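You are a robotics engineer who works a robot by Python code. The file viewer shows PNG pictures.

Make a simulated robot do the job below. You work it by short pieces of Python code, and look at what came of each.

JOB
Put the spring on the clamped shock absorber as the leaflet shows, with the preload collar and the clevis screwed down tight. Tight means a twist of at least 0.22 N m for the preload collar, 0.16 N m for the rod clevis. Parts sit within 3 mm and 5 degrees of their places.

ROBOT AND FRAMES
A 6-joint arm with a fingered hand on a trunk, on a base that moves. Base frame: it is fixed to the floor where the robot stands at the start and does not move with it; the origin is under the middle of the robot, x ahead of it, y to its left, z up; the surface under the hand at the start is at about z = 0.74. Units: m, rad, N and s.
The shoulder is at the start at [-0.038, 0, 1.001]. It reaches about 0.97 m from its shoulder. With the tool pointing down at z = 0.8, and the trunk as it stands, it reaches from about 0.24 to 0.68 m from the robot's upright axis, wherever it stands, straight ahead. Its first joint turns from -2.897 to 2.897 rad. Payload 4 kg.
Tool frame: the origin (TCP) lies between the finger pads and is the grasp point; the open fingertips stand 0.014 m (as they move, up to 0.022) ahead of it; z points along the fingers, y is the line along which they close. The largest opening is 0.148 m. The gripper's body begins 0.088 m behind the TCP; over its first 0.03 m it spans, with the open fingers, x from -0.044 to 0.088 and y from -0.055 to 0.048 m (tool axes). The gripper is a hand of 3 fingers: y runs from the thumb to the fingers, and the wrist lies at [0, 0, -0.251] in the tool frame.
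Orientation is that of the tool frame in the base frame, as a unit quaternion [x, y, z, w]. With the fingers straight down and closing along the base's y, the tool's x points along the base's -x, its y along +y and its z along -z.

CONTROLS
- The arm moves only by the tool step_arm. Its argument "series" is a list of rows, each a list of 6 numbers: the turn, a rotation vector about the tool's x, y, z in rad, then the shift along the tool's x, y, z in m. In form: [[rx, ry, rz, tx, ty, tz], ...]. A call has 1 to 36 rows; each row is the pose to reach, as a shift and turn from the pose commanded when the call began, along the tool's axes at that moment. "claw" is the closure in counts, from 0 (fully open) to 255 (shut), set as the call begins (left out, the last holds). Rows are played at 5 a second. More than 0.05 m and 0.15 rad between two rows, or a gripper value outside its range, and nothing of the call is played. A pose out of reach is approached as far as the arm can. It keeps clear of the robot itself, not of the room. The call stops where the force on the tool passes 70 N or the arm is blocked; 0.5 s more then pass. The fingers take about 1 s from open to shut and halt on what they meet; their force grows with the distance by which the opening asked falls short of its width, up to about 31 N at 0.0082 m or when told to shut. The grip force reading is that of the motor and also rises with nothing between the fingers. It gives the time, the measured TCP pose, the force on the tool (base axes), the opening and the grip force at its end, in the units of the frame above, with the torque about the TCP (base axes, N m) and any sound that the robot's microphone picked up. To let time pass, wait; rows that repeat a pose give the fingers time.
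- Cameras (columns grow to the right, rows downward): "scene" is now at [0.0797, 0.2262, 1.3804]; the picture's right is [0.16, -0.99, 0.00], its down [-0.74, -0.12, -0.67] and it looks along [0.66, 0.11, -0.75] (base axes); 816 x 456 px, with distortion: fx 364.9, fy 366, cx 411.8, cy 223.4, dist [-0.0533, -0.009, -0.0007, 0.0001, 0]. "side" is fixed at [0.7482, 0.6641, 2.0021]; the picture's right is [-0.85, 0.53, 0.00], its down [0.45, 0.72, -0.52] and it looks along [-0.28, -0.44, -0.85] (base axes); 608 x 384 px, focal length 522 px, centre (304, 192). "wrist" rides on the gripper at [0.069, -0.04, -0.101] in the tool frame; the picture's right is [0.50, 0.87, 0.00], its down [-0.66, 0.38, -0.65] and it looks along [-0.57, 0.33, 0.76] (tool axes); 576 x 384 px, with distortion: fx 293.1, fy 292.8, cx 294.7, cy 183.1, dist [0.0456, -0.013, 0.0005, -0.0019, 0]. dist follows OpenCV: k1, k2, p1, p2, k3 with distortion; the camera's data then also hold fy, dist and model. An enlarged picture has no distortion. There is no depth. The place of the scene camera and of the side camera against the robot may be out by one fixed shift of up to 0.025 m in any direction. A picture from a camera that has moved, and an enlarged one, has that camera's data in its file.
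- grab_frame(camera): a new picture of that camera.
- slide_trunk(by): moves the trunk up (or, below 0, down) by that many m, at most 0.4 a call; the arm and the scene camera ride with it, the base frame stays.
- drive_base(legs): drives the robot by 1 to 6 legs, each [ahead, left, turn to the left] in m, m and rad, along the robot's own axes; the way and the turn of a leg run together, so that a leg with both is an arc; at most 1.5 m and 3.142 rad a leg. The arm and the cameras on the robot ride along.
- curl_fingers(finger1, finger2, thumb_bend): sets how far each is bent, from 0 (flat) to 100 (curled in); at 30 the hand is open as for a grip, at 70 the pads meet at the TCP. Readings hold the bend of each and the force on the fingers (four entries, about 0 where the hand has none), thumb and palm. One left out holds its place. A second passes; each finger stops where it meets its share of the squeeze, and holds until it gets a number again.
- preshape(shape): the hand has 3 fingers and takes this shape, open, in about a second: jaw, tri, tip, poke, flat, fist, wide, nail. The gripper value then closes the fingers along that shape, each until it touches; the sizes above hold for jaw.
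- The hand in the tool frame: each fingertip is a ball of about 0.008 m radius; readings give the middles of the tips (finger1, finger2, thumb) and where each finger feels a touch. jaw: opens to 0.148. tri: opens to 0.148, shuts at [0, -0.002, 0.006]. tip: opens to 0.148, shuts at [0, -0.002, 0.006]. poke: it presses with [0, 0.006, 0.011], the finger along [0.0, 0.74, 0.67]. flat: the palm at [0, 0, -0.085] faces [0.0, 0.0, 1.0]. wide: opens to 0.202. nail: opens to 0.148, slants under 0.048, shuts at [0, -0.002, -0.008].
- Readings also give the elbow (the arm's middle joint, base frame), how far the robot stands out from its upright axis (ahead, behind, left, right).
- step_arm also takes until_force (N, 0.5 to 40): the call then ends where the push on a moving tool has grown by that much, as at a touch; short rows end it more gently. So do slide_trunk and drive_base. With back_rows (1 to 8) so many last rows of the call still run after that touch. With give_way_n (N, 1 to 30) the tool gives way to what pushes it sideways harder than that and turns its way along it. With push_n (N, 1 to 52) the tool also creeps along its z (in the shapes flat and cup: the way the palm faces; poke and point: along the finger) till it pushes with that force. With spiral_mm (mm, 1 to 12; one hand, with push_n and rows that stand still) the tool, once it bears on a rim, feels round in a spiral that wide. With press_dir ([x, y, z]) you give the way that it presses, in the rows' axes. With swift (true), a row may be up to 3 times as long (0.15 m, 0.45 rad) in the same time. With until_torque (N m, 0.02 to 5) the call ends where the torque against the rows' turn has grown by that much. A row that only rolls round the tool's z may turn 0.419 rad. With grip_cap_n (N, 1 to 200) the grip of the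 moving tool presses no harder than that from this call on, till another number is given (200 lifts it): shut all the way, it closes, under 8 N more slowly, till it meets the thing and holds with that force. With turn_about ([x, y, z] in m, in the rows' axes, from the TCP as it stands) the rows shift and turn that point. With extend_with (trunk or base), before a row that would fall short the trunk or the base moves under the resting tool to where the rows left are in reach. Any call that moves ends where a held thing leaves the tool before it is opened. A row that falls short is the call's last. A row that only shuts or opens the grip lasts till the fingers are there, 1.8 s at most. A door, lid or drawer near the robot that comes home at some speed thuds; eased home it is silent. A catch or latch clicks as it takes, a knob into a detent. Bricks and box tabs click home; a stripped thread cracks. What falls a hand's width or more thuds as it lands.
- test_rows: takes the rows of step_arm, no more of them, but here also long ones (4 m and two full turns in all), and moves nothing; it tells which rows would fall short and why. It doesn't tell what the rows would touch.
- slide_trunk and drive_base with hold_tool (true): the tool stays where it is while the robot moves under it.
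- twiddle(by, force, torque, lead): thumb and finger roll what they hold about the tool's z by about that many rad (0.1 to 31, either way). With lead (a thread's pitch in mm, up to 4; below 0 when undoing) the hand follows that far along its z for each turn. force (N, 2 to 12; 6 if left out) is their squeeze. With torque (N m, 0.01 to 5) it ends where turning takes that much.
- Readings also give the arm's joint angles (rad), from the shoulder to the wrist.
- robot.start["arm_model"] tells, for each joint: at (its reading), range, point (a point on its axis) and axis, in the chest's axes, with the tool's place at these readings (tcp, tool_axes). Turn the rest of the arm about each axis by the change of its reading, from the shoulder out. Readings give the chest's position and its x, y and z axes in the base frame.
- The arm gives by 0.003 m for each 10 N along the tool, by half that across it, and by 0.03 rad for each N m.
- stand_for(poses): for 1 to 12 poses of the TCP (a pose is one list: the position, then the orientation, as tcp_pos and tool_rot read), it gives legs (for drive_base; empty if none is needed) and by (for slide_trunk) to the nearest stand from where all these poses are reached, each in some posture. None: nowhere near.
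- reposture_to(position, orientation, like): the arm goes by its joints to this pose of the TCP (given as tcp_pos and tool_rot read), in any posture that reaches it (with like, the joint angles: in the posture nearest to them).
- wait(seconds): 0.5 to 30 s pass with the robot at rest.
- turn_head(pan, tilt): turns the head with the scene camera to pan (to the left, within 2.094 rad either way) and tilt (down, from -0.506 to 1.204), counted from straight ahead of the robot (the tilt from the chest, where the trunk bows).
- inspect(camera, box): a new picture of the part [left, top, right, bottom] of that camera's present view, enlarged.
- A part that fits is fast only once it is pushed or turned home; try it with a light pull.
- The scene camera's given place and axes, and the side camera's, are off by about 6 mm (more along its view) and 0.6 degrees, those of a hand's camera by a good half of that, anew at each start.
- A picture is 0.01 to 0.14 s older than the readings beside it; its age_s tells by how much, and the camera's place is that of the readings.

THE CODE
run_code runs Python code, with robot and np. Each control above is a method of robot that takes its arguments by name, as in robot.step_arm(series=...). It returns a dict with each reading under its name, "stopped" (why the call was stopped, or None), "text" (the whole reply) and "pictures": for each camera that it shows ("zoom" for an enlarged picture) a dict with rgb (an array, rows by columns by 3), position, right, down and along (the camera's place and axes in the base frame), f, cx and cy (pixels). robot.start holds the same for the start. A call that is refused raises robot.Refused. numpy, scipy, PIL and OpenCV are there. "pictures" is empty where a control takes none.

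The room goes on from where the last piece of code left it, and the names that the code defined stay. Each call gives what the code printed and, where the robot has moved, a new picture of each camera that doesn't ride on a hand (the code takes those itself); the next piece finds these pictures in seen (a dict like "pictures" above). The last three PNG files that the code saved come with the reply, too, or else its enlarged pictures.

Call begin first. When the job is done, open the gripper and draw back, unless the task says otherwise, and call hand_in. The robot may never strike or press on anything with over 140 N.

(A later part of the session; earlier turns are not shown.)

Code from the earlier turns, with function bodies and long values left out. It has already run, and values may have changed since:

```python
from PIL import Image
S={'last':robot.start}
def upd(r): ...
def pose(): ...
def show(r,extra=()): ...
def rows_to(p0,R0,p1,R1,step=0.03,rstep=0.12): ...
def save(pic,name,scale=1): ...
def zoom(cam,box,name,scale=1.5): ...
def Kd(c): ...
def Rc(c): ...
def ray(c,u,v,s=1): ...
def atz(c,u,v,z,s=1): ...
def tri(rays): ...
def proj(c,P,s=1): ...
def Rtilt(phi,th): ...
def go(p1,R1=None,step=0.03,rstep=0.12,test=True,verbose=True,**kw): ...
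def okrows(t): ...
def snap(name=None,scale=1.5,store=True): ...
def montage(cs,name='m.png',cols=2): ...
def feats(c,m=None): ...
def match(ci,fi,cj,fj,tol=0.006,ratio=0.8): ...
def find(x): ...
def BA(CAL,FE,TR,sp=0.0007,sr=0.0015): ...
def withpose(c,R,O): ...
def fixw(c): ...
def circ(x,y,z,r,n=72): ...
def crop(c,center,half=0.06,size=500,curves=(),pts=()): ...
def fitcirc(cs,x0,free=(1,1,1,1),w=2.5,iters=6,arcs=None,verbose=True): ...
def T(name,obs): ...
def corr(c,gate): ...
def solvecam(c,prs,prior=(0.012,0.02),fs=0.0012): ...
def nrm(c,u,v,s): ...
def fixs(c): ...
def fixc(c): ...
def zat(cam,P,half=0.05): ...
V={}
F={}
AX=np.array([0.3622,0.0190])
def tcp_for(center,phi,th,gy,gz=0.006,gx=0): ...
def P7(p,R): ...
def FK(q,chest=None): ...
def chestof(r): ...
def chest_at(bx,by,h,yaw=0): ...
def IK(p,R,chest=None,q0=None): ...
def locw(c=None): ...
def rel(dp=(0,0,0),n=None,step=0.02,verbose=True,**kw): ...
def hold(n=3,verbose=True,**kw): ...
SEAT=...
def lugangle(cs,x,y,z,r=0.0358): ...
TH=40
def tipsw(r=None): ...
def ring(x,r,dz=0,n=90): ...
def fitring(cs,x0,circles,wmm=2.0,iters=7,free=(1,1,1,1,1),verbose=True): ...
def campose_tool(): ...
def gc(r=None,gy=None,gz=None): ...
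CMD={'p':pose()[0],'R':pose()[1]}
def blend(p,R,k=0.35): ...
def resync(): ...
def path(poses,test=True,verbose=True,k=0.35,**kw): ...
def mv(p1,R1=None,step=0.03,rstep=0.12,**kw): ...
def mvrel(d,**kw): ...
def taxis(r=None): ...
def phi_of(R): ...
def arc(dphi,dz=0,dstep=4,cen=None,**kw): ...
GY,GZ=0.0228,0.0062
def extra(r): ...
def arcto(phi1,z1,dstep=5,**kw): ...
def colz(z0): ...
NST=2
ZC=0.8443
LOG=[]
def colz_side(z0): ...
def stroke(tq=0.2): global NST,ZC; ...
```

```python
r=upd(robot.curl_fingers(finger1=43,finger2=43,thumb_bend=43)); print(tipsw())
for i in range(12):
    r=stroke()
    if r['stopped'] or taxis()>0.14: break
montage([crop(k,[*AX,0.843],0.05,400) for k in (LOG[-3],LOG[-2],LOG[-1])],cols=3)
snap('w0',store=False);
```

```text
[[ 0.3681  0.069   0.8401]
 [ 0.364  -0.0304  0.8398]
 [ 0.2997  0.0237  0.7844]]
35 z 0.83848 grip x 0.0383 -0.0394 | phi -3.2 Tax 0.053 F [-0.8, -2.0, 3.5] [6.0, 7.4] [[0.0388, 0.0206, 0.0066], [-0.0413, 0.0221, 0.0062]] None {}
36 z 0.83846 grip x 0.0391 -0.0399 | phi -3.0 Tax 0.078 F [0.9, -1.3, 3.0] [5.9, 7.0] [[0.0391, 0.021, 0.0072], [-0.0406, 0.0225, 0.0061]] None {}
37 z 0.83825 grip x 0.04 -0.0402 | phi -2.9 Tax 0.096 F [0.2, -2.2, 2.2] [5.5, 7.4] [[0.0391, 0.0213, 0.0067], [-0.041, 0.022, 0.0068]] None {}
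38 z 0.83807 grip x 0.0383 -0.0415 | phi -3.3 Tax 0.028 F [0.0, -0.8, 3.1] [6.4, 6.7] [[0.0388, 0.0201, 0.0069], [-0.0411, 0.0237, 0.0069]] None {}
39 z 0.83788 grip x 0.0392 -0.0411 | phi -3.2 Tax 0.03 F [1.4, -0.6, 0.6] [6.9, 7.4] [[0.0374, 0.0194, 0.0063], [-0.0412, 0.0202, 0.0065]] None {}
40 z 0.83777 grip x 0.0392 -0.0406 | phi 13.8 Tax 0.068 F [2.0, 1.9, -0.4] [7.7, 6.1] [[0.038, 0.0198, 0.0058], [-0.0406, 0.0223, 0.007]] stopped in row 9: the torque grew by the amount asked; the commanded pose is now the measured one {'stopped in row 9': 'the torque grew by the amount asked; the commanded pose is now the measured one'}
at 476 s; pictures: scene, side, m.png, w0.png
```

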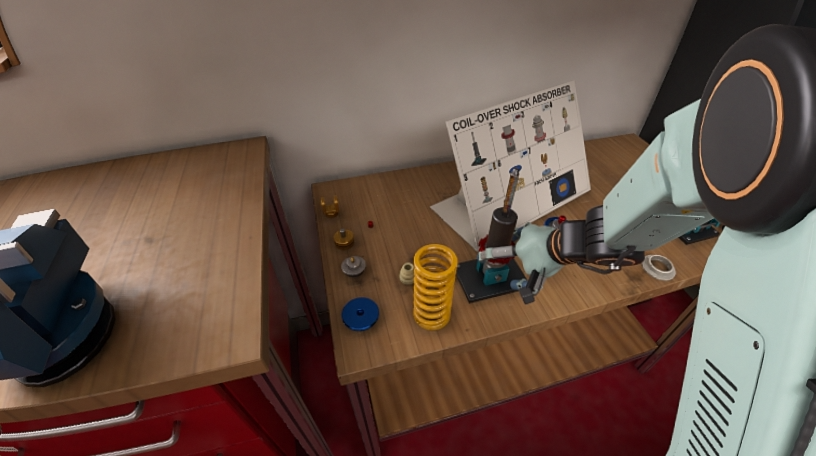

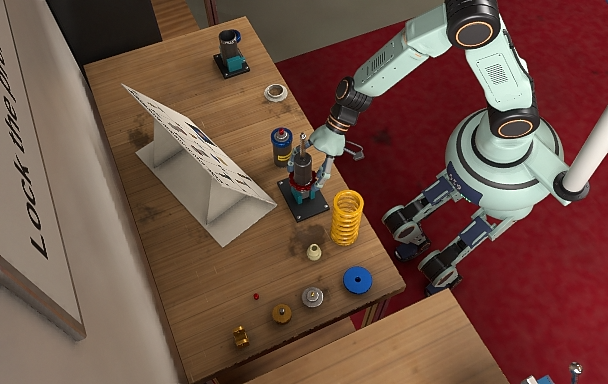

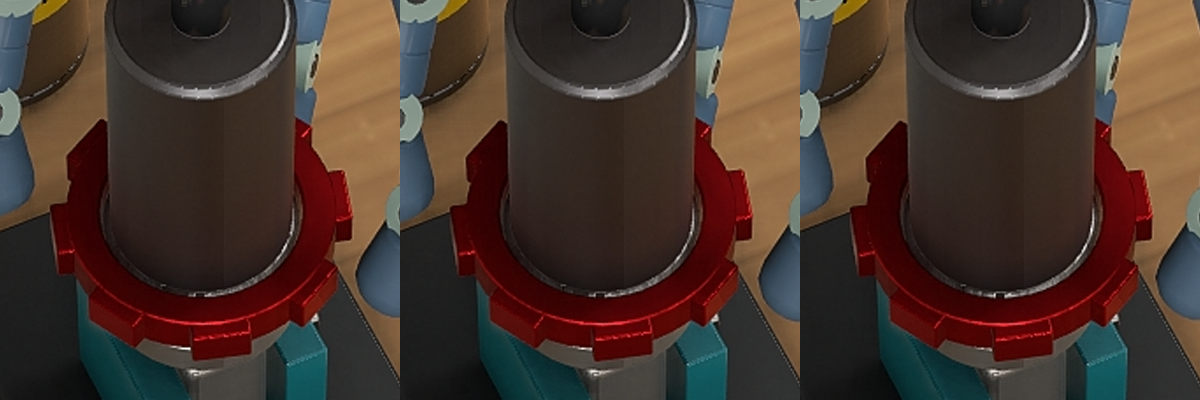

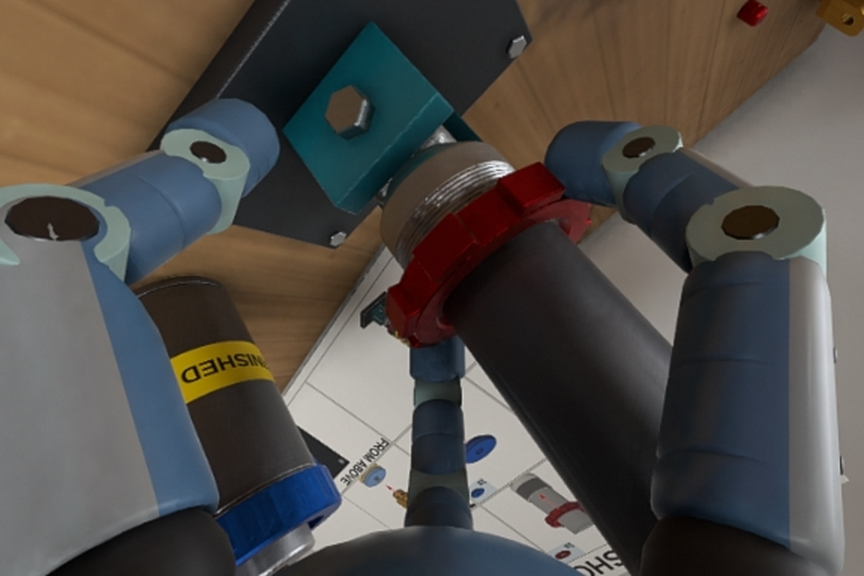

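```python
def readT(n=3):
    ts=[]
    for i in range(n):
        r=upd(robot.wait(seconds=0.5)); ts.append(taxis(r))
    return np.mean(ts).round(3),ts,r
print(readT()[:2])
PH=phi_of(CMD['R']); print(PH)
for i in range(10):
    PH-=1.5
    r=arcto(PH,ZC-0.0027,dstep=0.75,k=0,verbose=False); ex=extra(r)
    T_,ts,r=readT(); print('cmd',round(PH,1),'phi',phi_of(pose()[1]).round(1),'T',T_,ts,r['mean force'],r['finger forces'][:2],r['fingertips'][:2],ex)
    if T_>0.30: break
snap('w0',store=False);
```

```text
(np.float64(0.036), [np.float64(0.041), np.float64(0.041), np.float64(0.027)])
13.829960137573941
cmd 12.3 phi 12.3 T 0.157 [np.float64(0.179), np.float64(0.14), np.float64(0.152)] [0.7, 1.9, 2.93] [9.8, 6.6] [[0.0373, 0.0189, 0.0059], [-0.0415, 0.0228, 0.0079]] {}
cmd 10.8 phi 11.0 T 0.194 [np.float64(0.175), np.float64(0.213), np.float64(0.195)] [0.0, 1.71, 3.56] [10.2, 6.8] [[0.0373, 0.0189, 0.0059], [-0.0415, 0.0228, 0.0079]] {}
cmd 9.3 phi 9.3 T 0.191 [np.float64(0.217), np.float64(0.19), np.float64(0.167)] [-0.78, 2.95, 4.04] [10.9, 6.2] [[0.0373, 0.0189, 0.0059], [-0.0415, 0.0228, 0.0079]] {}
cmd 7.8 phi 8.2 T 0.241 [np.float64(0.247), np.float64(0.235), np.float64(0.24)] [1.01, 2.89, 4.09] [10.9, 6.8] [[0.0373, 0.0189, 0.0059], [-0.0406, 0.0241, 0.0078]] {}
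cmd 6.3 phi 6.5 T 0.242 [np.float64(0.242), np.float64(0.245), np.float64(0.238)] [-0.96, 2.81, 3.53] [10.9, 6.1] [[0.0386, 0.0191, 0.0063], [-0.0396, 0.0237, 0.0081]] {}
cmd 4.8 phi 5.0 T 0.275 [np.float64(0.278), np.float64(0.285), np.float64(0.263)] [0.06, -0.13, 3.39] [9.8, 7.6] [[0.038, 0.0186, 0.0058], [-0.0404, 0.0228, 0.0078]] {}
cmd 3.3 phi 3.3 T 0.311 [np.float64(0.316), np.float64(0.316), np.float64(0.301)] [1.3, 0.97, 3.05] [9.9, 7.7] [[0.038, 0.0186, 0.0058], [-0.0397, 0.0242, 0.0079]] {}
at 494 s; pictures: scene, side, w0.png
```

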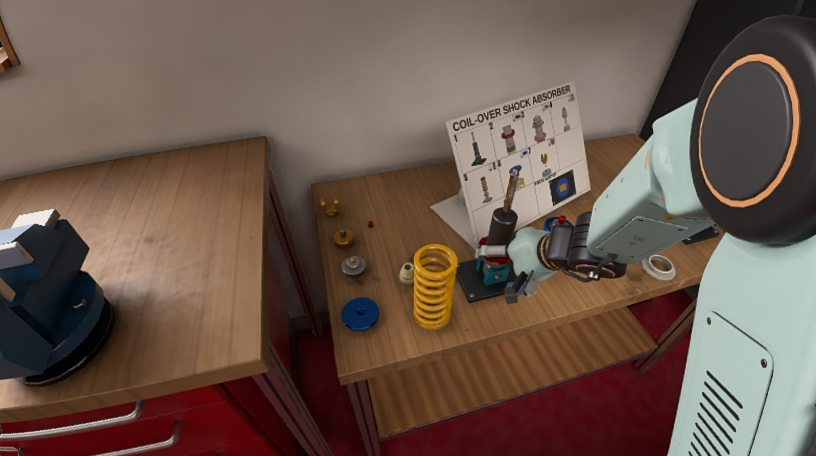

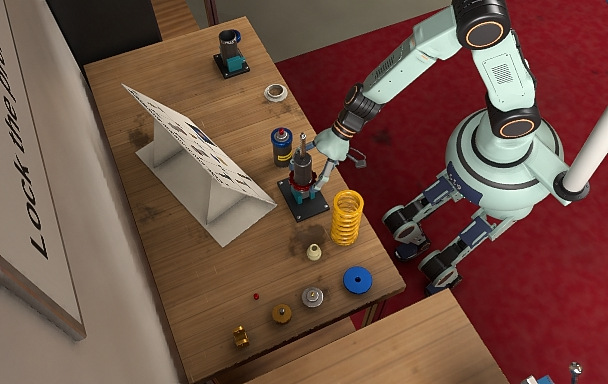

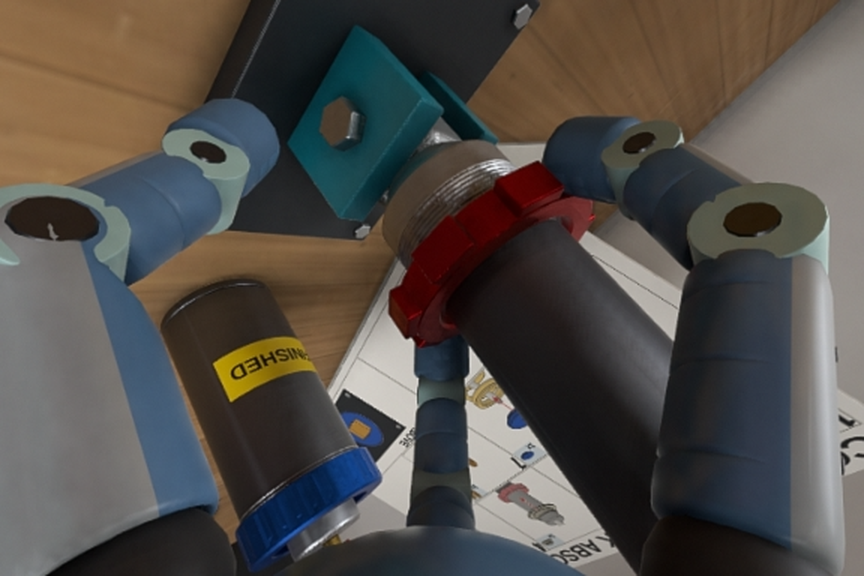

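```python
for i in range(4):
    PH-=1.2
    r=arcto(PH,ZC-0.0027,dstep=0.6,k=0,verbose=False); ex=extra(r)
    T_,ts,r=readT(); print('cmd',round(PH,1),'phi',phi_of(pose()[1]).round(1),'T',T_,ts,r['mean force'],r['finger forces'][:2],r['fingertips'][:2],ex)
    if T_>0.35: break
z1,cb1=colz_side(ZC)
r=upd(robot.curl_fingers(finger1=42,finger2=42)); show(r,['finger forces','fingertips'])
print(readT()[:2])
z2,cb2=colz_side(ZC); print(z1,z2)
montage([crop(k,[*AX,0.843],0.05,500) for k in (cb1,cb2)])
```

```text
cmd 2.1 phi 2.1 T 0.307 [np.float64(0.3), np.float64(0.308), np.float64(0.314)] [0.64, 0.77, 4.14] [10.2, 8.2] [[0.0375, 0.0187, 0.0059], [-0.0397, 0.0242, 0.0079]] {}
cmd 0.9 phi 1.3 T 0.333 [np.float64(0.342), np.float64(0.332), np.float64(0.326)] [0.45, -0.32, 3.99] [10.0, 8.5] [[0.0382, 0.0177, 0.0061], [-0.0409, 0.0239, 0.0086]] {}
cmd -0.3 phi -0.0 T 0.334 [np.float64(0.318), np.float64(0.336), np.float64(0.348)] [0.48, -0.39, 4.43] [10.2, 8.5] [[0.0382, 0.0177, 0.0061], [-0.0409, 0.0239, 0.0086]] {}
cmd -1.5 phi -1.1 T 0.374 [np.float64(0.387), np.float64(0.37), np.float64(0.365)] [1.94, -0.7, 2.8] [9.9, 8.8] [[0.0382, 0.0177, 0.0061], [-0.0409, 0.0239, 0.0086]] {}
t 503.9 stop: None | p [0.3412, 0.02, 0.8251] q [0.675, 0.654, 0.239, 0.244] F [-0.6, 0.2, -0.6] T [-0.01, 0.0, 0.03] w 0.087 gf 0.1
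   finger forces [0.0, 0.0, 0.1, 0.0, 0.0, 0.0]
   fingertips [[0.0531, 0.0309, 0.006], [-0.0522, 0.0302, 0.0061], [0.0002, -0.057, 0.0062]]
(np.float64(-0.002), [np.float64(-0.013), np.float64(0.018), np.float64(-0.011)])
0.8376029171553635 0.8376580919309569
at 505 s; pictures: scene, side, m.png
```

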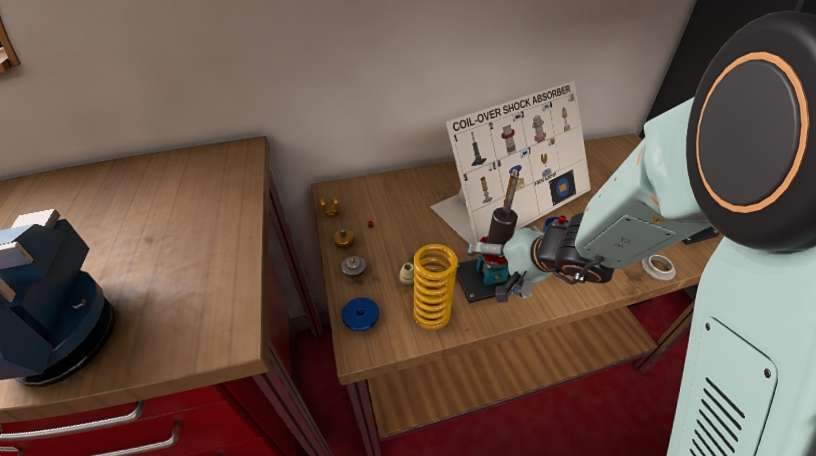

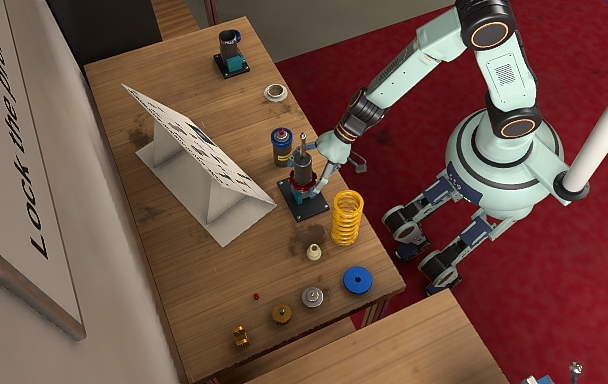

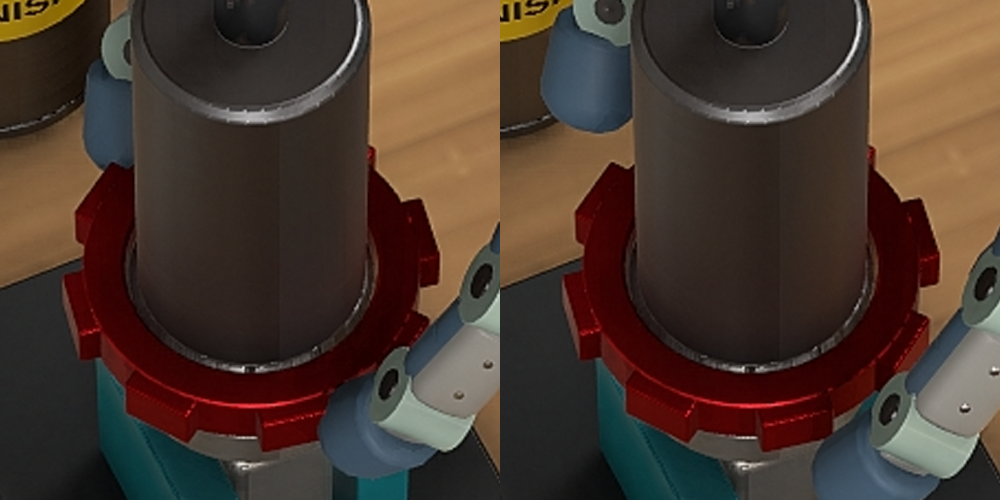

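```python
F['spring']=fitcirc(V['spring'],[0.3277,0.1765,0.902,0.029],w=8)
F['spring_o']=fitcirc(V['spring'],[*F['spring'][:3],0.036],w=5)
mvrel([-0.01,0,0.02],step=0.008)
mvrel([-0.085,-0.005,0.03],step=0.015)
mv(*tcp_for([0.25,-0.02,0.98],0,TH,GY,GZ),step=0.025)
upd(robot.turn_head(pan=-0.6,tilt=0.85))
mv(*tcp_for([0.235,-0.30,0.96],-7,TH,GY,GZ),step=0.03)
upd(robot.curl_fingers(finger1=47,finger2=47,thumb_bend=35))
GY=0.0205
mv(*tcp_for([0.2315,-0.3545,0.83],-7,TH,GY,GZ),step=0.02); print(S['last']['joint angles'],tipsw())
cw=fixw(snap('w0',store=False)); ca=zat('scene',[0.231,-0.3545,0.75],0.06); cb=zat('side',[0.231,-0.3545,0.75],0.06)
for k in (cw,ca,cb): fitcirc([k],SEAT,free=(1,1,0,0),w=5)
montage([crop(k,SEAT[:3],0.06,450,[circ(*SEAT,n=30),circ(*SEAT[:3],0.0275,30)]) for k in (cw,ca,cb)]+[crop(k,F['spring'][:3],0.05,450,[circ(*F['spring'],n=30),circ(*F['spring_o'],n=30)]) for k in V['spring']],cols=3)
```

```text
fit [0.3292 0.1753 0.9016 0.0279] n 180 med mm 0.227
fit [0.329  0.1751 0.9016 0.0365] n 175 med mm 0.198
t 506.5 stop: None | p [0.3313, 0.0217, 0.8452] q [0.675, 0.654, 0.239, 0.244] F [0.0, 0.1, -0.1] T [0.0, 0.0, 0.03] w 0.0871 gf 0.1
t 508.4 stop: None | p [0.2444, 0.0158, 0.8753] q [0.675, 0.654, 0.239, 0.244] F [0.0, 0.3, -0.8] T [0.0, -0.04, -0.03] w 0.0871 gf 0.1
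t 509.7 stop: None | p [0.2276, -0.0222, 0.9706] q [0.665, 0.664, 0.239, 0.243] F [0.4, -0.6, 0.4] T [-0.02, -0.03, 0.03] w 0.0871 gf 0.1
t 513.3 stop: None | p [0.2167, -0.2989, 0.9479] q [0.704, 0.622, 0.229, 0.255] F [0.1, 0.4, -0.1] T [-0.02, 0.03, -0.02] w 0.0871 gf 0.1
t 516.3 stop: None | p [0.212, -0.3525, 0.8224] q [0.703, 0.623, 0.229, 0.256] F [0.3, -0.5, -0.3] T [0.02, 0.0, 0.01] w 0.0962 gf 0.0
[1.225, 0.691, 0.0, 1.536, 1.196, 0.871, -1.897] [[ 0.2407 -0.3115  0.8337]
 [ 0.2294 -0.3992  0.8341]
 [ 0.1575 -0.3455  0.7696]]
fit [ 0.2334 -0.3537  0.7528  0.0234] n 79 med mm 0.188
fit [ 0.2307 -0.359   0.7528  0.0234] n 71 med mm 0.626
fit [ 0.2305 -0.353   0.7528  0.0234] n 80 med mm 0.108
at 516 s; pictures: scene, side, w0.png, m.png
```

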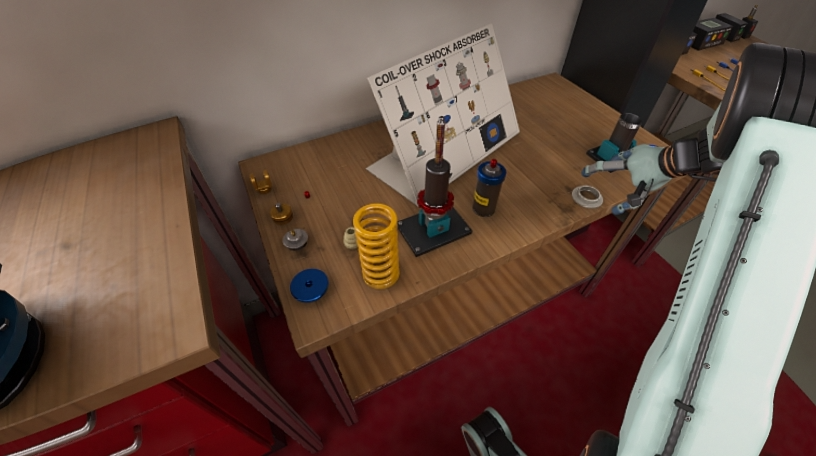

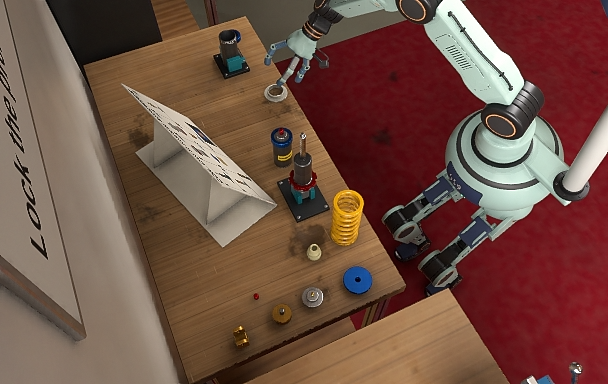

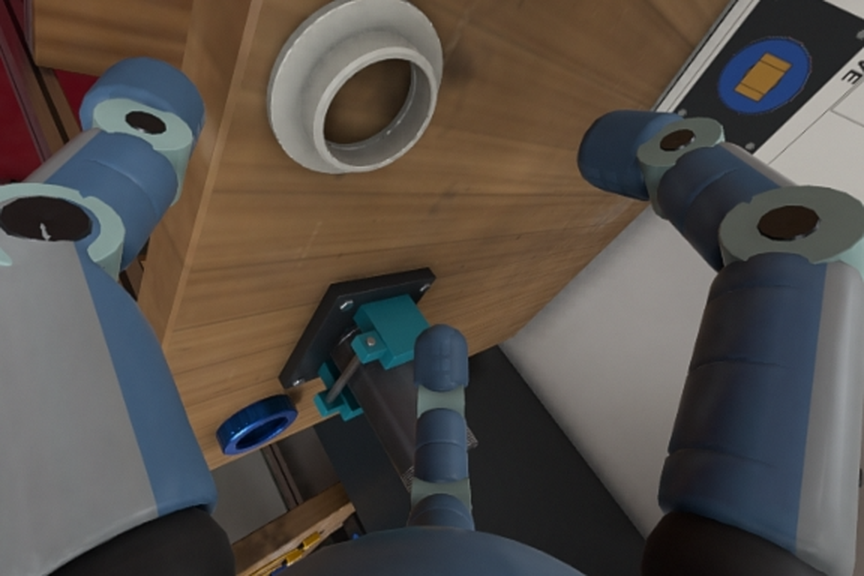

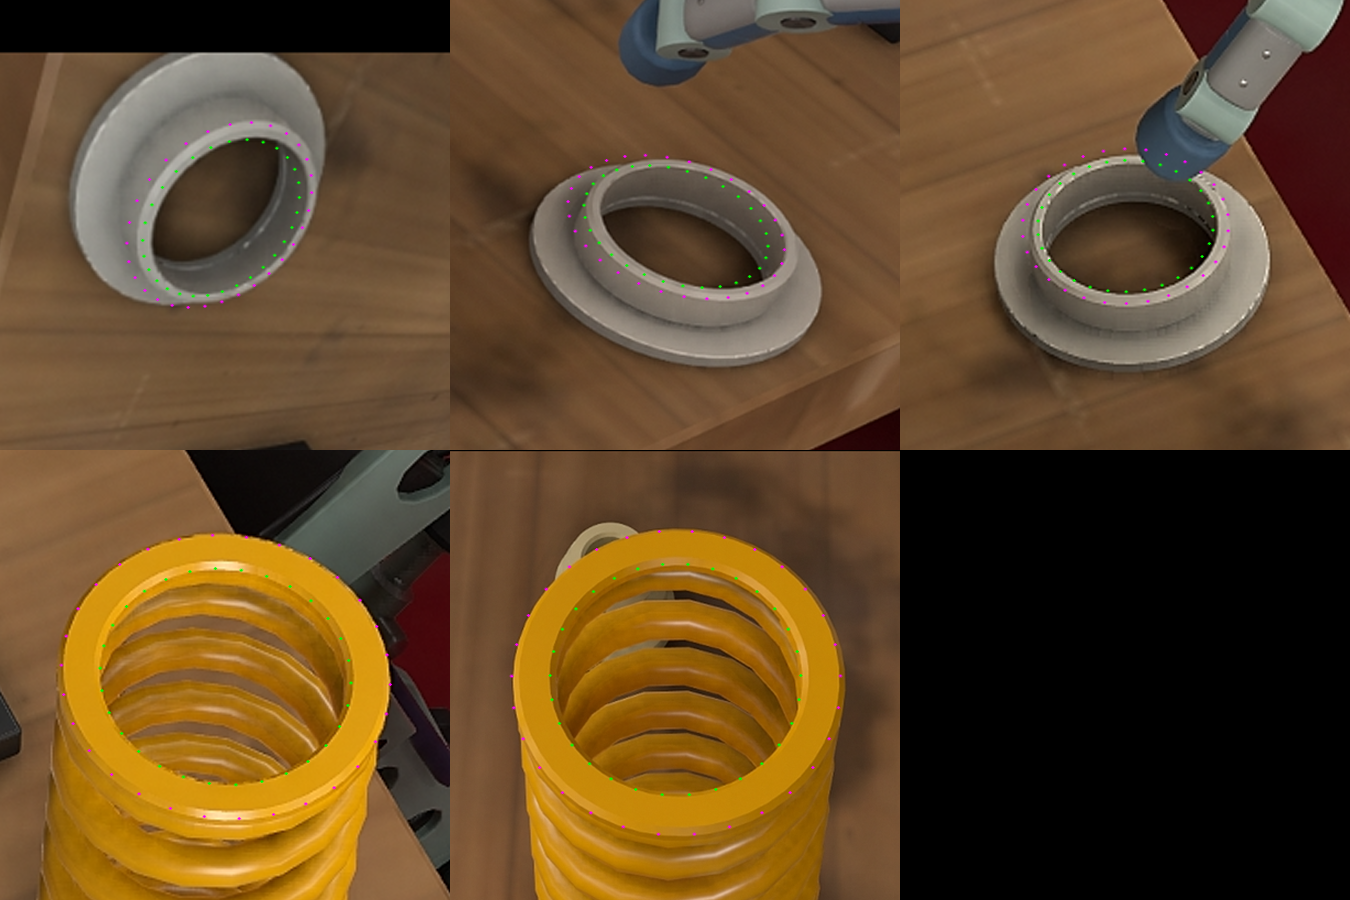

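```python
GY=0.0195; SC=np.array([0.2325,-0.354])
upd(robot.curl_fingers(finger1=45,finger2=45))
mv(*tcp_for([*SC,0.79],-7,TH,GY,GZ),step=0.01)
mv(*tcp_for([*SC,0.758],-7,TH,GY,GZ),step=0.006,until_force=4); print(tipsw())
cw=fixw(snap(store=False)); x=fitring([cw],[0.234,-0.354,0.7528,0,0],[(0.0234,0,None)],wmm=3,free=(1,1,1,0,0)); print(gc())
r=mvrel([0,0,-0.02],step=0.0012,until_force=2.2); print(r.get('touch'),r['finger forces'],tipsw(),gc())
cw=fixw(snap('w0',store=False)); x=fitring([cw],x,[(0.0234,0,None)],wmm=3,free=(1,1,1,0,0))
```

```text
t 518.5 stop: None | p [0.2135, -0.3508, 0.7808] q [0.703, 0.624, 0.225, 0.256] F [0.6, -0.4, 0.3] T [-0.03, -0.01, 0.0] w 0.0975 gf 0.1
t 520.2 stop: None | p [0.2137, -0.3523, 0.7502] q [0.703, 0.624, 0.225, 0.256] F [0.1, 0.2, 0.6] T [-0.01, 0.01, -0.01] w 0.0975 gf 0.0
[[ 0.2441 -0.3084  0.763 ]
 [ 0.2329 -0.4023  0.7632]
 [ 0.16   -0.3456  0.6968]]
ring [ 0.2301 -0.3533  0.7529] tilt deg [0. 0.] n 86 med mm 0.101
[ 0.2325 -0.3545  0.7579]
t 523.6 stop: stopped in row 14: the force on the tool changed by as much as was asked; the commanded pose now lies on the row's line, as far along as the tool got | p [0.2121, -0.3515, 0.7356] q [0.703, 0.623, 0.226, 0.257] F [-0.6, -0.5, 3.3] T [0.13, -0.09, 0.04] w 0.0978 gf 1.2
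[[0.0514, 0.024, 0.0153], None, None] [2.5, 0.1, 0.1, 0.0, 0.0, 0.0] [[ 0.2429 -0.3077  0.7483]
 [ 0.2312 -0.4016  0.7487]
 [ 0.1586 -0.3447  0.6821]] [ 0.2309 -0.3538  0.7434]
ring [ 0.2241 -0.3484  0.7573] tilt deg [0. 0.] n 87 med mm 0.19
at 524 s; pictures: scene, side, w0.png
```

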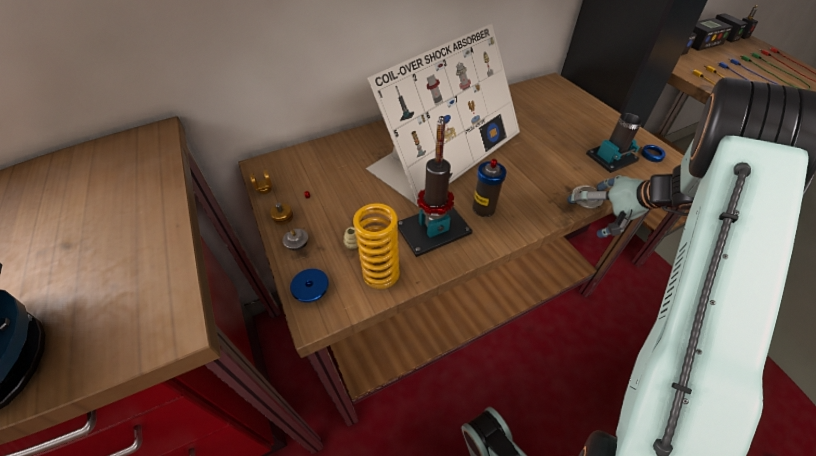

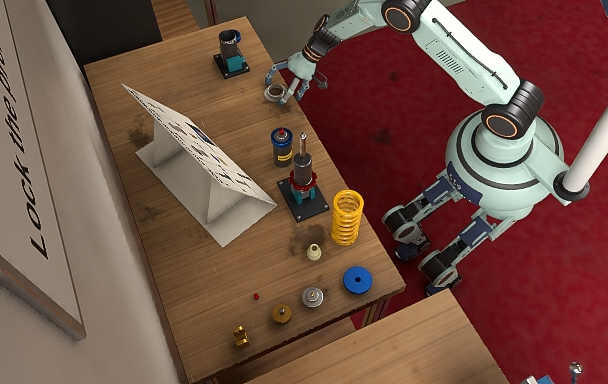

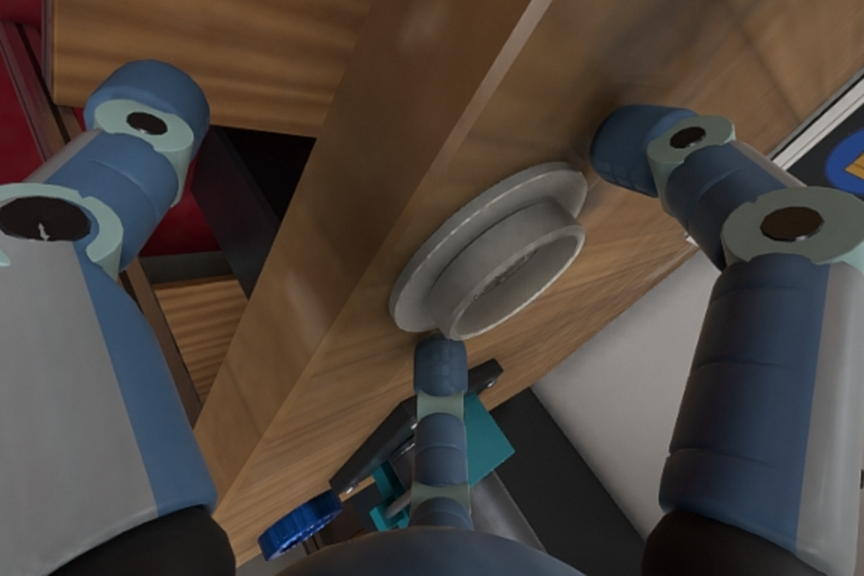

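```python
r=mvrel([0.0008,0,0.009],step=0.003); print(gc())
r=upd(robot.curl_fingers(finger1=63,finger2=63)); show(r,['bend','fingertips','finger forces','touch']); print(tipsw())
cw0=fixw(snap(store=False))
r=mvrel([0,0,0.012],step=0.002); print(r['finger forces'],r['fingertips'],r.get('touch'))
cw=fixw(snap(store=False)); montage([cw0,cw])
save(zat('side',gc(),0.06),'a.png',1.5)
```

```text
t 524.9 stop: None | p [0.2138, -0.3507, 0.7444] q [0.704, 0.623, 0.226, 0.257] F [0.3, 1.0, 0.8] T [-0.06, 0.02, -0.01] w 0.097 gf 0.0
[ 0.2326 -0.353   0.7522]
t 526.0 stop: None | p [0.2142, -0.3508, 0.7467] q [0.703, 0.622, 0.227, 0.258] F [0.9, 0.2, 3.4] T [0.01, -0.1, -0.04] w 0.0861 gf 5.1
   bend [53.0, 53.0, 36.0]
   fingertips [[0.0347, 0.0189, 0.0092], [-0.0338, 0.0184, 0.0092], [-0.0003, -0.0764, 0.0057]]
   finger forces [5.6, 5.1, 0.0, 0.1, 0.0, 0.0]
   touch [[0.0366, 0.0165, 0.0165], [-0.0363, 0.0153, 0.0172], None]
[[ 0.2387 -0.3188  0.7518]
 [ 0.2299 -0.3868  0.7516]
 [ 0.1599 -0.3445  0.693 ]]
t 527.7 stop: None | p [0.2149, -0.3517, 0.7549] q [0.704, 0.622, 0.226, 0.256] F [-0.4, -0.5, 0.4] T [0.03, 0.03, 0.0] w 0.0825 gf 5.7
[5.4, 5.3, 0.0, 0.0, 0.1, 0.1] [[0.0331, 0.0165, 0.009], [-0.0325, 0.0166, 0.0087], [-0.0003, -0.0764, 0.0057]] [[0.0278, 0.0144, 0.0108], [-0.0295, 0.0154, 0.0096], None]
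at 528 s; pictures: scene, side, m.png, a.png
```

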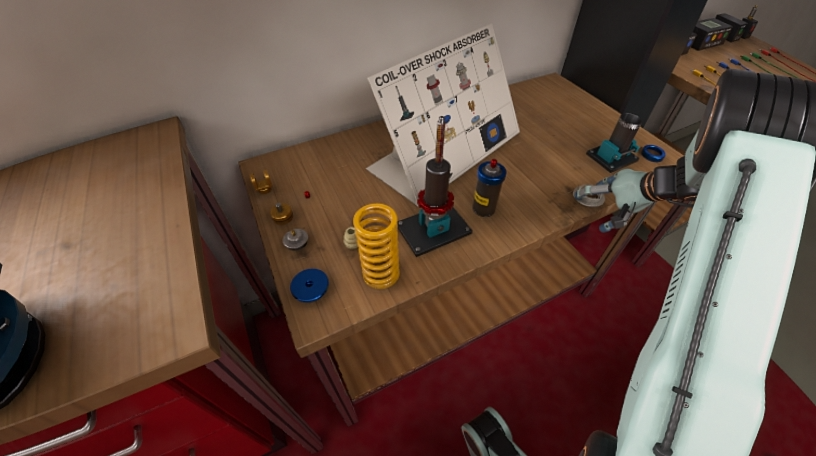

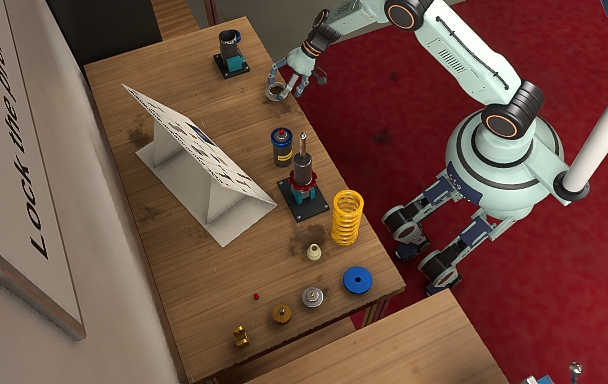

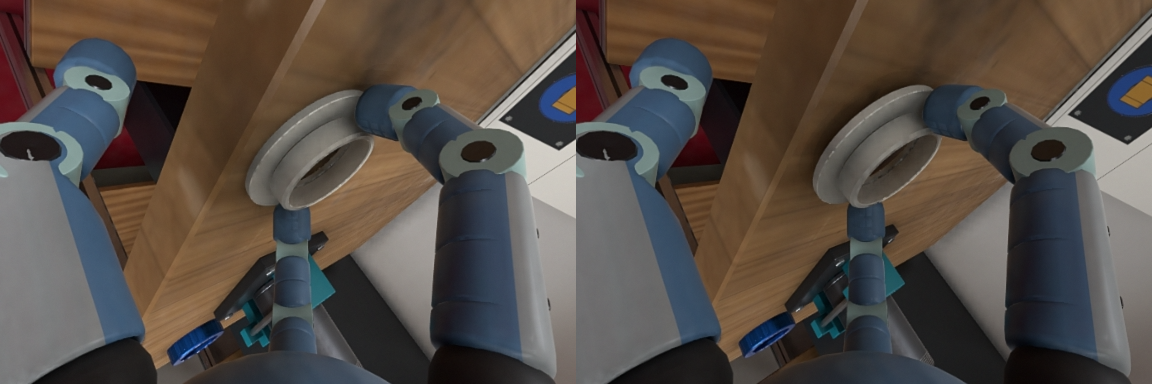

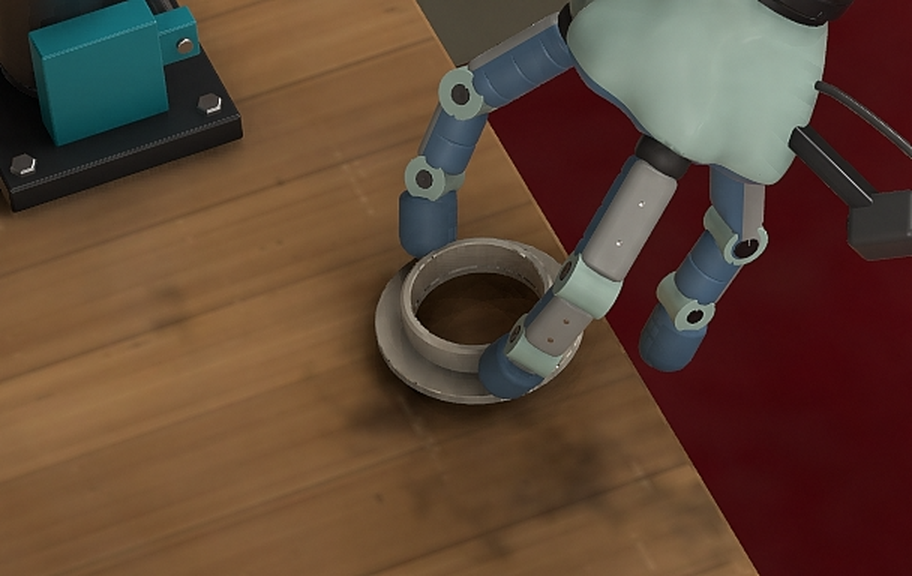

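```python
GY,GZ=0.0166,0.009
r=mvrel([0,0,0.025],step=0.005); print(r['finger forces'],r['fingertips'],r.get('touch'))
g=gc(); print(g)
cw=fixw(snap(store=False)); ca=zat('scene',g,0.06); cb=zat('side',g,0.06)
SEATC=[(0.0234,0,None),(0.0369,-0.012,(0,1))]
x=fitring([cb],[*(g+[0,0,0.002]),0,0],SEATC,wmm=3)
xw=fitring([cw],[*(g+[0,0,0.002]),0,0],[(0.0234,0,None),(0.0265,0,(-1,-0.2))],wmm=2)
montage([crop(k,x[:3],0.06,450,[ring(q,0.0234,0,30),ring(q,0.0369,-0.012,30)]) for k,q in ((cw,xw),(ca,x),(cb,x))],cols=3)
```

```text
t 529.2 stop: None | p [0.2144, -0.3507, 0.7822] q [0.704, 0.622, 0.226, 0.256] F [0.0, 0.7, -0.2] T [-0.01, -0.01, 0.0] w 0.0825 gf 5.3
[5.4, 5.4, 0.0, 0.0, 0.1, 0.0] [[0.0331, 0.0165, 0.009], [-0.0325, 0.0166, 0.0087], [-0.0003, -0.0764, 0.0057]] [[0.0285, 0.0138, 0.0105], [-0.0302, 0.0152, 0.0099], None]
[ 0.2328 -0.353   0.786 ]
ring [ 0.2442 -0.3203  0.8217] tilt deg [-0.9 -0.8] n 122 med mm 0.346
ring [ 0.2355 -0.3532  0.7847] tilt deg [ 0.2 -6.1] n 80 med mm 0.268
at 529 s; pictures: scene, side, m.png
```

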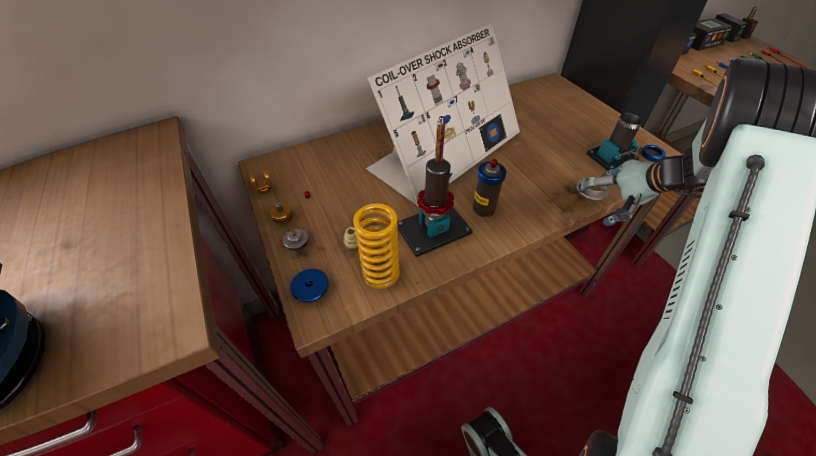

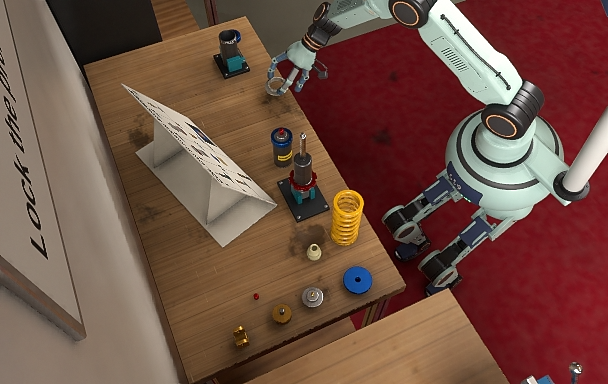

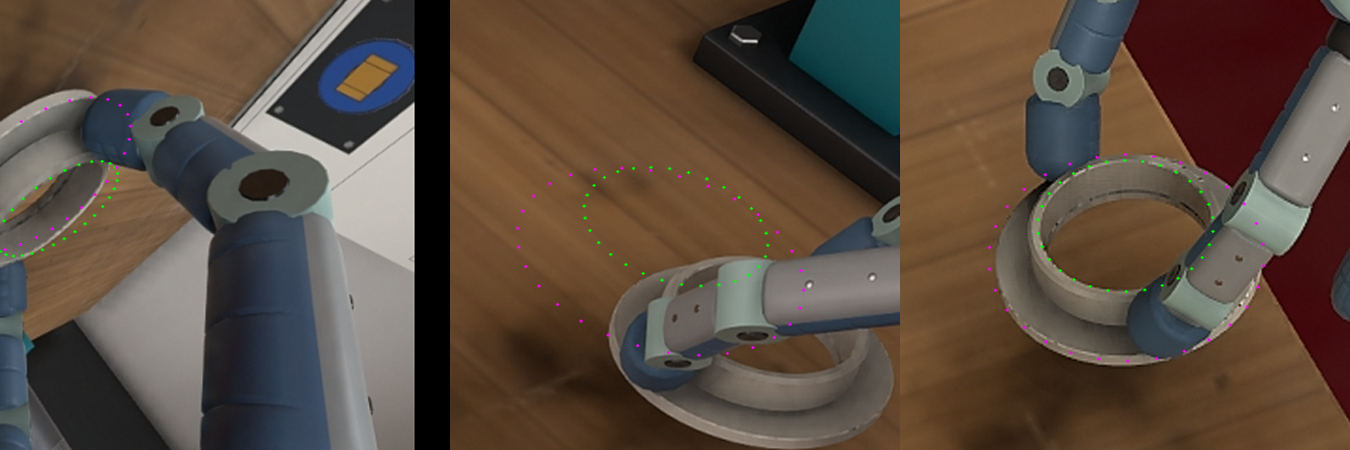

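```python
mvrel([0,0,0.06],step=0.012)
mv(*tcp_for([0.25,-0.28,1.0],0,TH,GY,GZ),step=0.02)
upd(robot.turn_head(pan=-0.4,tilt=0.75))
mv(*tcp_for([0.30,-0.12,1.06],20,TH,GY,GZ),step=0.02,rstep=0.06)
mv(*tcp_for([*AX,1.06],42,TH,GY,GZ),step=0.02,rstep=0.06); r=S['last']; print(r['finger forces'],r['fingertips'],gc())
mv(*tcp_for([*AX,1.045],42,TH,GY,GZ),step=0.01); g=gc(); print(g)
cw=fixw(snap(store=False)); ca=zat('scene',g,0.06); cb=zat('side',g,0.06)
x=fitring([ca,cb],[*(g+[0,0,0.002]),0,0],SEATC,wmm=2.5)
montage([crop(k,x[:3],0.05,600,[ring(x,0.0234,0,30),ring(x,0.0369,-0.012,30)]) for k in (cw,ca,cb)],cols=3)
A=np.asarray(cw0['rgb'])[60:240,220:420];B=np.asarray(cw['rgb'])[60:240,220:420]
Image.fromarray(np.hstack([A,B]).astype(np.uint8)).resize((1400,630),Image.LANCZOS).save('m2.png')
```

```text
t 530.6 stop: None | p [0.2157, -0.3501, 0.8434] q [0.704, 0.622, 0.226, 0.256] F [0.2, 0.1, 0.0] T [0.0, -0.02, 0.02] w 0.0824 gf 5.8
t 532.9 stop: None | p [0.2317, -0.2821, 0.9968] q [0.665, 0.663, 0.244, 0.241] F [-0.1, 0.0, -0.4] T [-0.02, 0.0, 0.02] w 0.0824 gf 6.3
t 536.1 stop: None | p [0.2824, -0.1257, 1.0574] q [0.54, 0.77, 0.278, 0.197] F [0.2, 0.3, -1.0] T [0.0, 0.02, 0.01] w 0.0824 gf 6.0
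t 538.2 stop: None | p [0.3494, 0.0067, 1.057] q [0.381, 0.859, 0.312, 0.136] F [0.8, 0.0, -0.4] T [0.02, 0.01, 0.02] w 0.0822 gf 5.3
[5.0, 5.1, 0.1, 0.0, 0.0, 0.0] [[0.0317, 0.0165, 0.0083], [-0.0325, 0.0166, 0.0087], [-0.0003, -0.0764, 0.0057]] [0.3631 0.0191 1.0607]
t 538.9 stop: None | p [0.348, 0.0066, 1.0391] q [0.383, 0.857, 0.314, 0.142] F [0.1, 0.3, -0.6] T [0.01, -0.01, -0.01] w 0.0822 gf 5.1
[0.3618 0.0189 1.043 ]
ring [0.3595 0.0163 1.0453] tilt deg [-6.4  2.2] n 226 med mm 0.359
at 539 s; pictures: scene, side, m.png, m2.png
```

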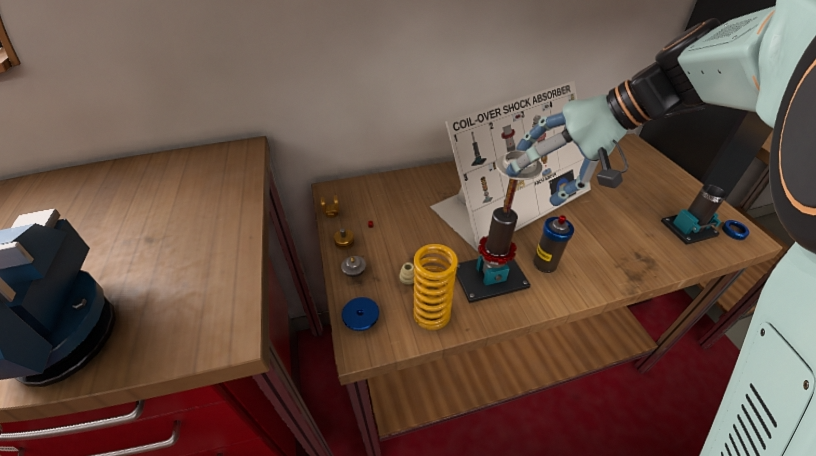

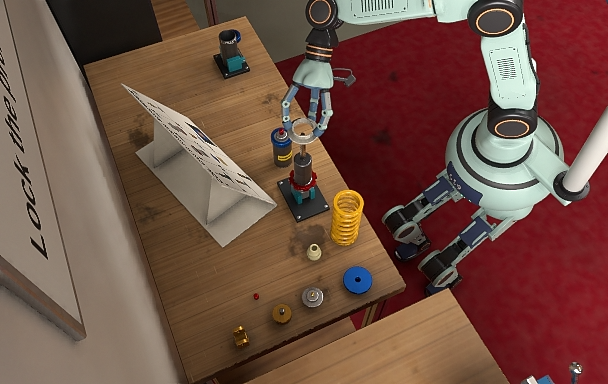

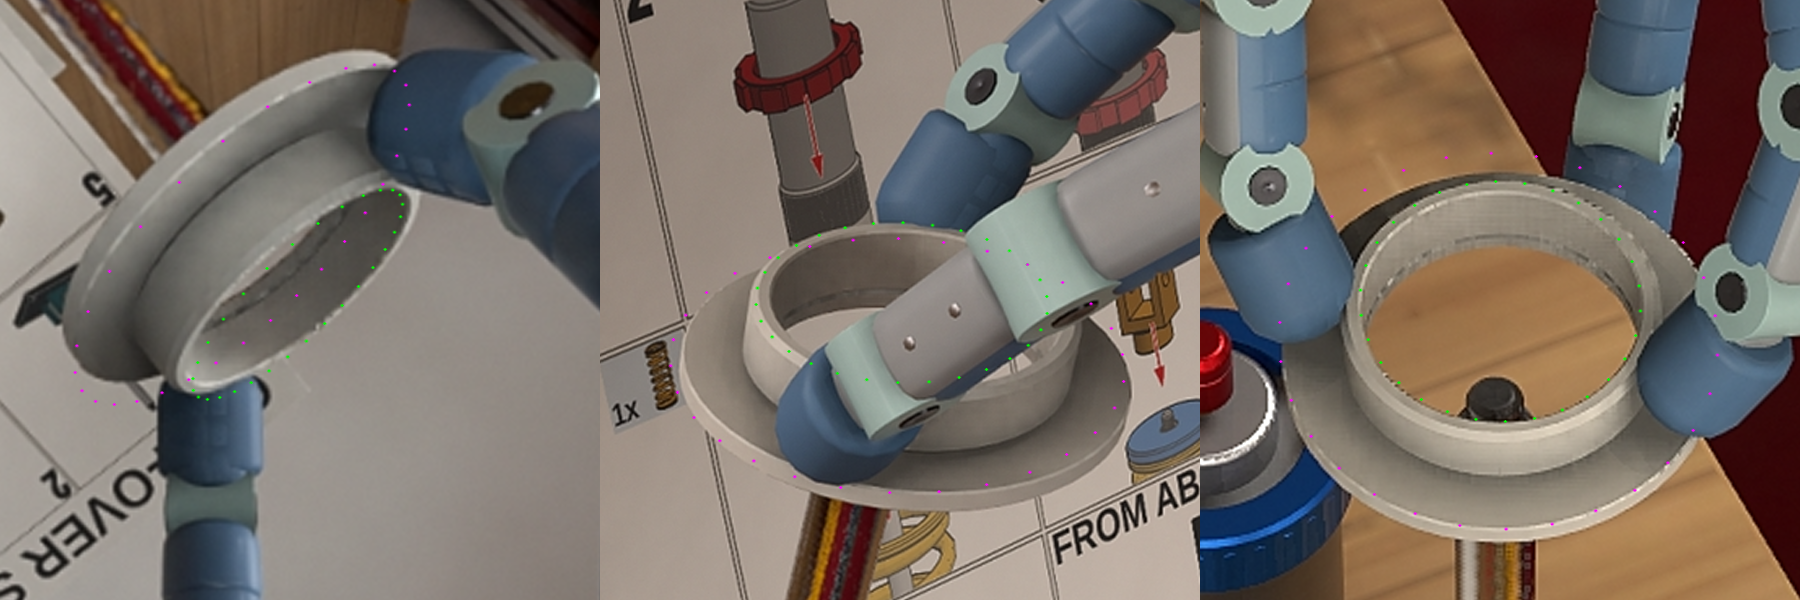

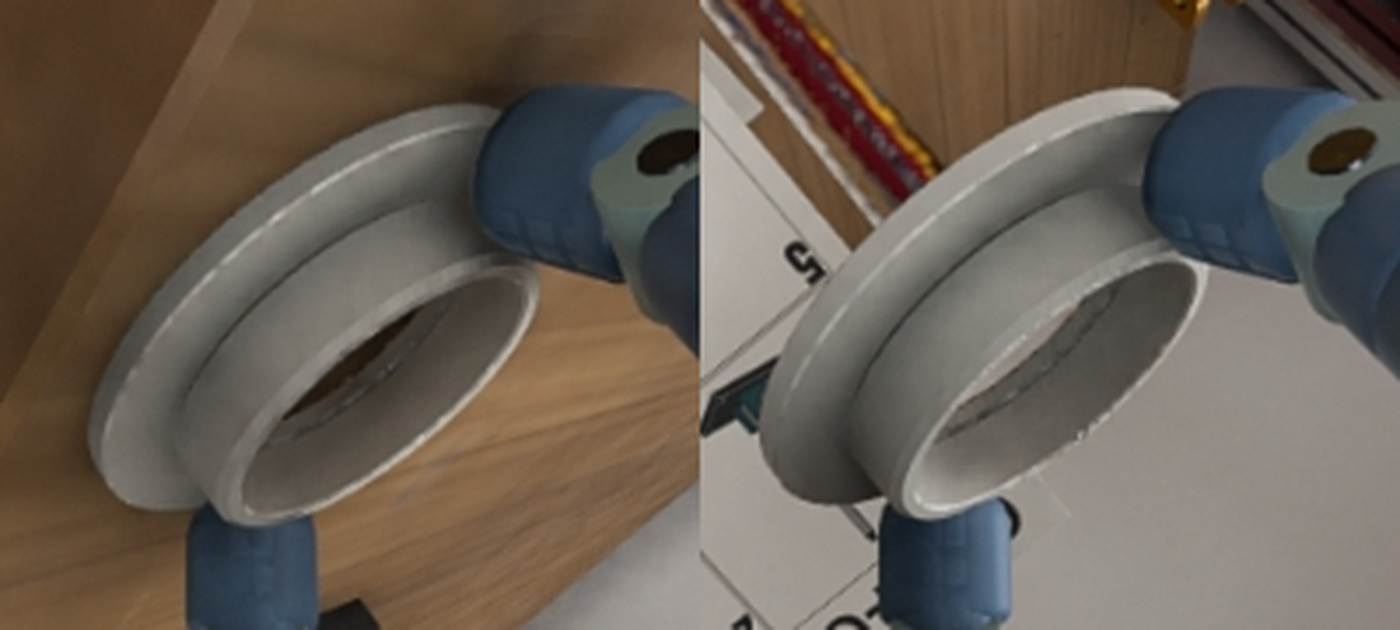

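```python
mv(*tcp_for([*AX,0.99],42,TH,GY,GZ),step=0.006,until_force=3); print(gc())
mv(*tcp_for([*AX,0.942],42,TH,GY,GZ),step=0.006,until_force=3); g=gc(); print(g,S['last']['finger forces'])
def seatlook(g):
    cw=fixw(snap(store=False)); ca=zat('scene',g,0.06); cb=zat('side',g,0.06)
    x=fitring([ca,cb],[*(g+[0,0,0.001]),0,0],[(0.0234,0,None),(0.0369,-0.0115,(-0.3,0.3)),(0.0369,-0.0143,(0.3,1))],wmm=2,free=(1,1,1,0,0))
    x2=fitring([cw,ca,cb],x,[(0.0234,0,None),(0.0369,-0.0143,(0.3,1))],wmm=1.2)
    montage([crop(k,x[:3],0.05,550,[ring(x,0.0234,0,30),ring(x,0.0369,-0.0143,30),circ(*AX,0.922,0.022,24)]) for k in (cw,ca,cb)],cols=3)
    return x,x2
x,x2=seatlook(g)
```

```text
t 541.5 stop: None | p [0.3483, 0.0069, 0.9852] q [0.383, 0.858, 0.313, 0.142] F [-0.6, 0.2, 0.1] T [0.03, 0.03, 0.0] w 0.0822 gf 5.3
[0.3621 0.0192 0.989 ]
t 543.7 stop: None | p [0.348, 0.0073, 0.9388] q [0.381, 0.859, 0.314, 0.135] F [-0.1, 0.5, 0.0] T [-0.01, 0.02, 0.02] w 0.0822 gf 4.7
[0.3617 0.0197 0.9426] [4.9, 5.2, 0.0, 0.0, 0.0, 0.1]
ring [0.3595 0.0186 0.9446] tilt deg [0. 0.] n 211 med mm 0.281
ring [0.3592 0.0182 0.9442] tilt deg [-0.4  2.1] n 234 med mm 0.184
at 544 s; pictures: scene, side, m.png
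```

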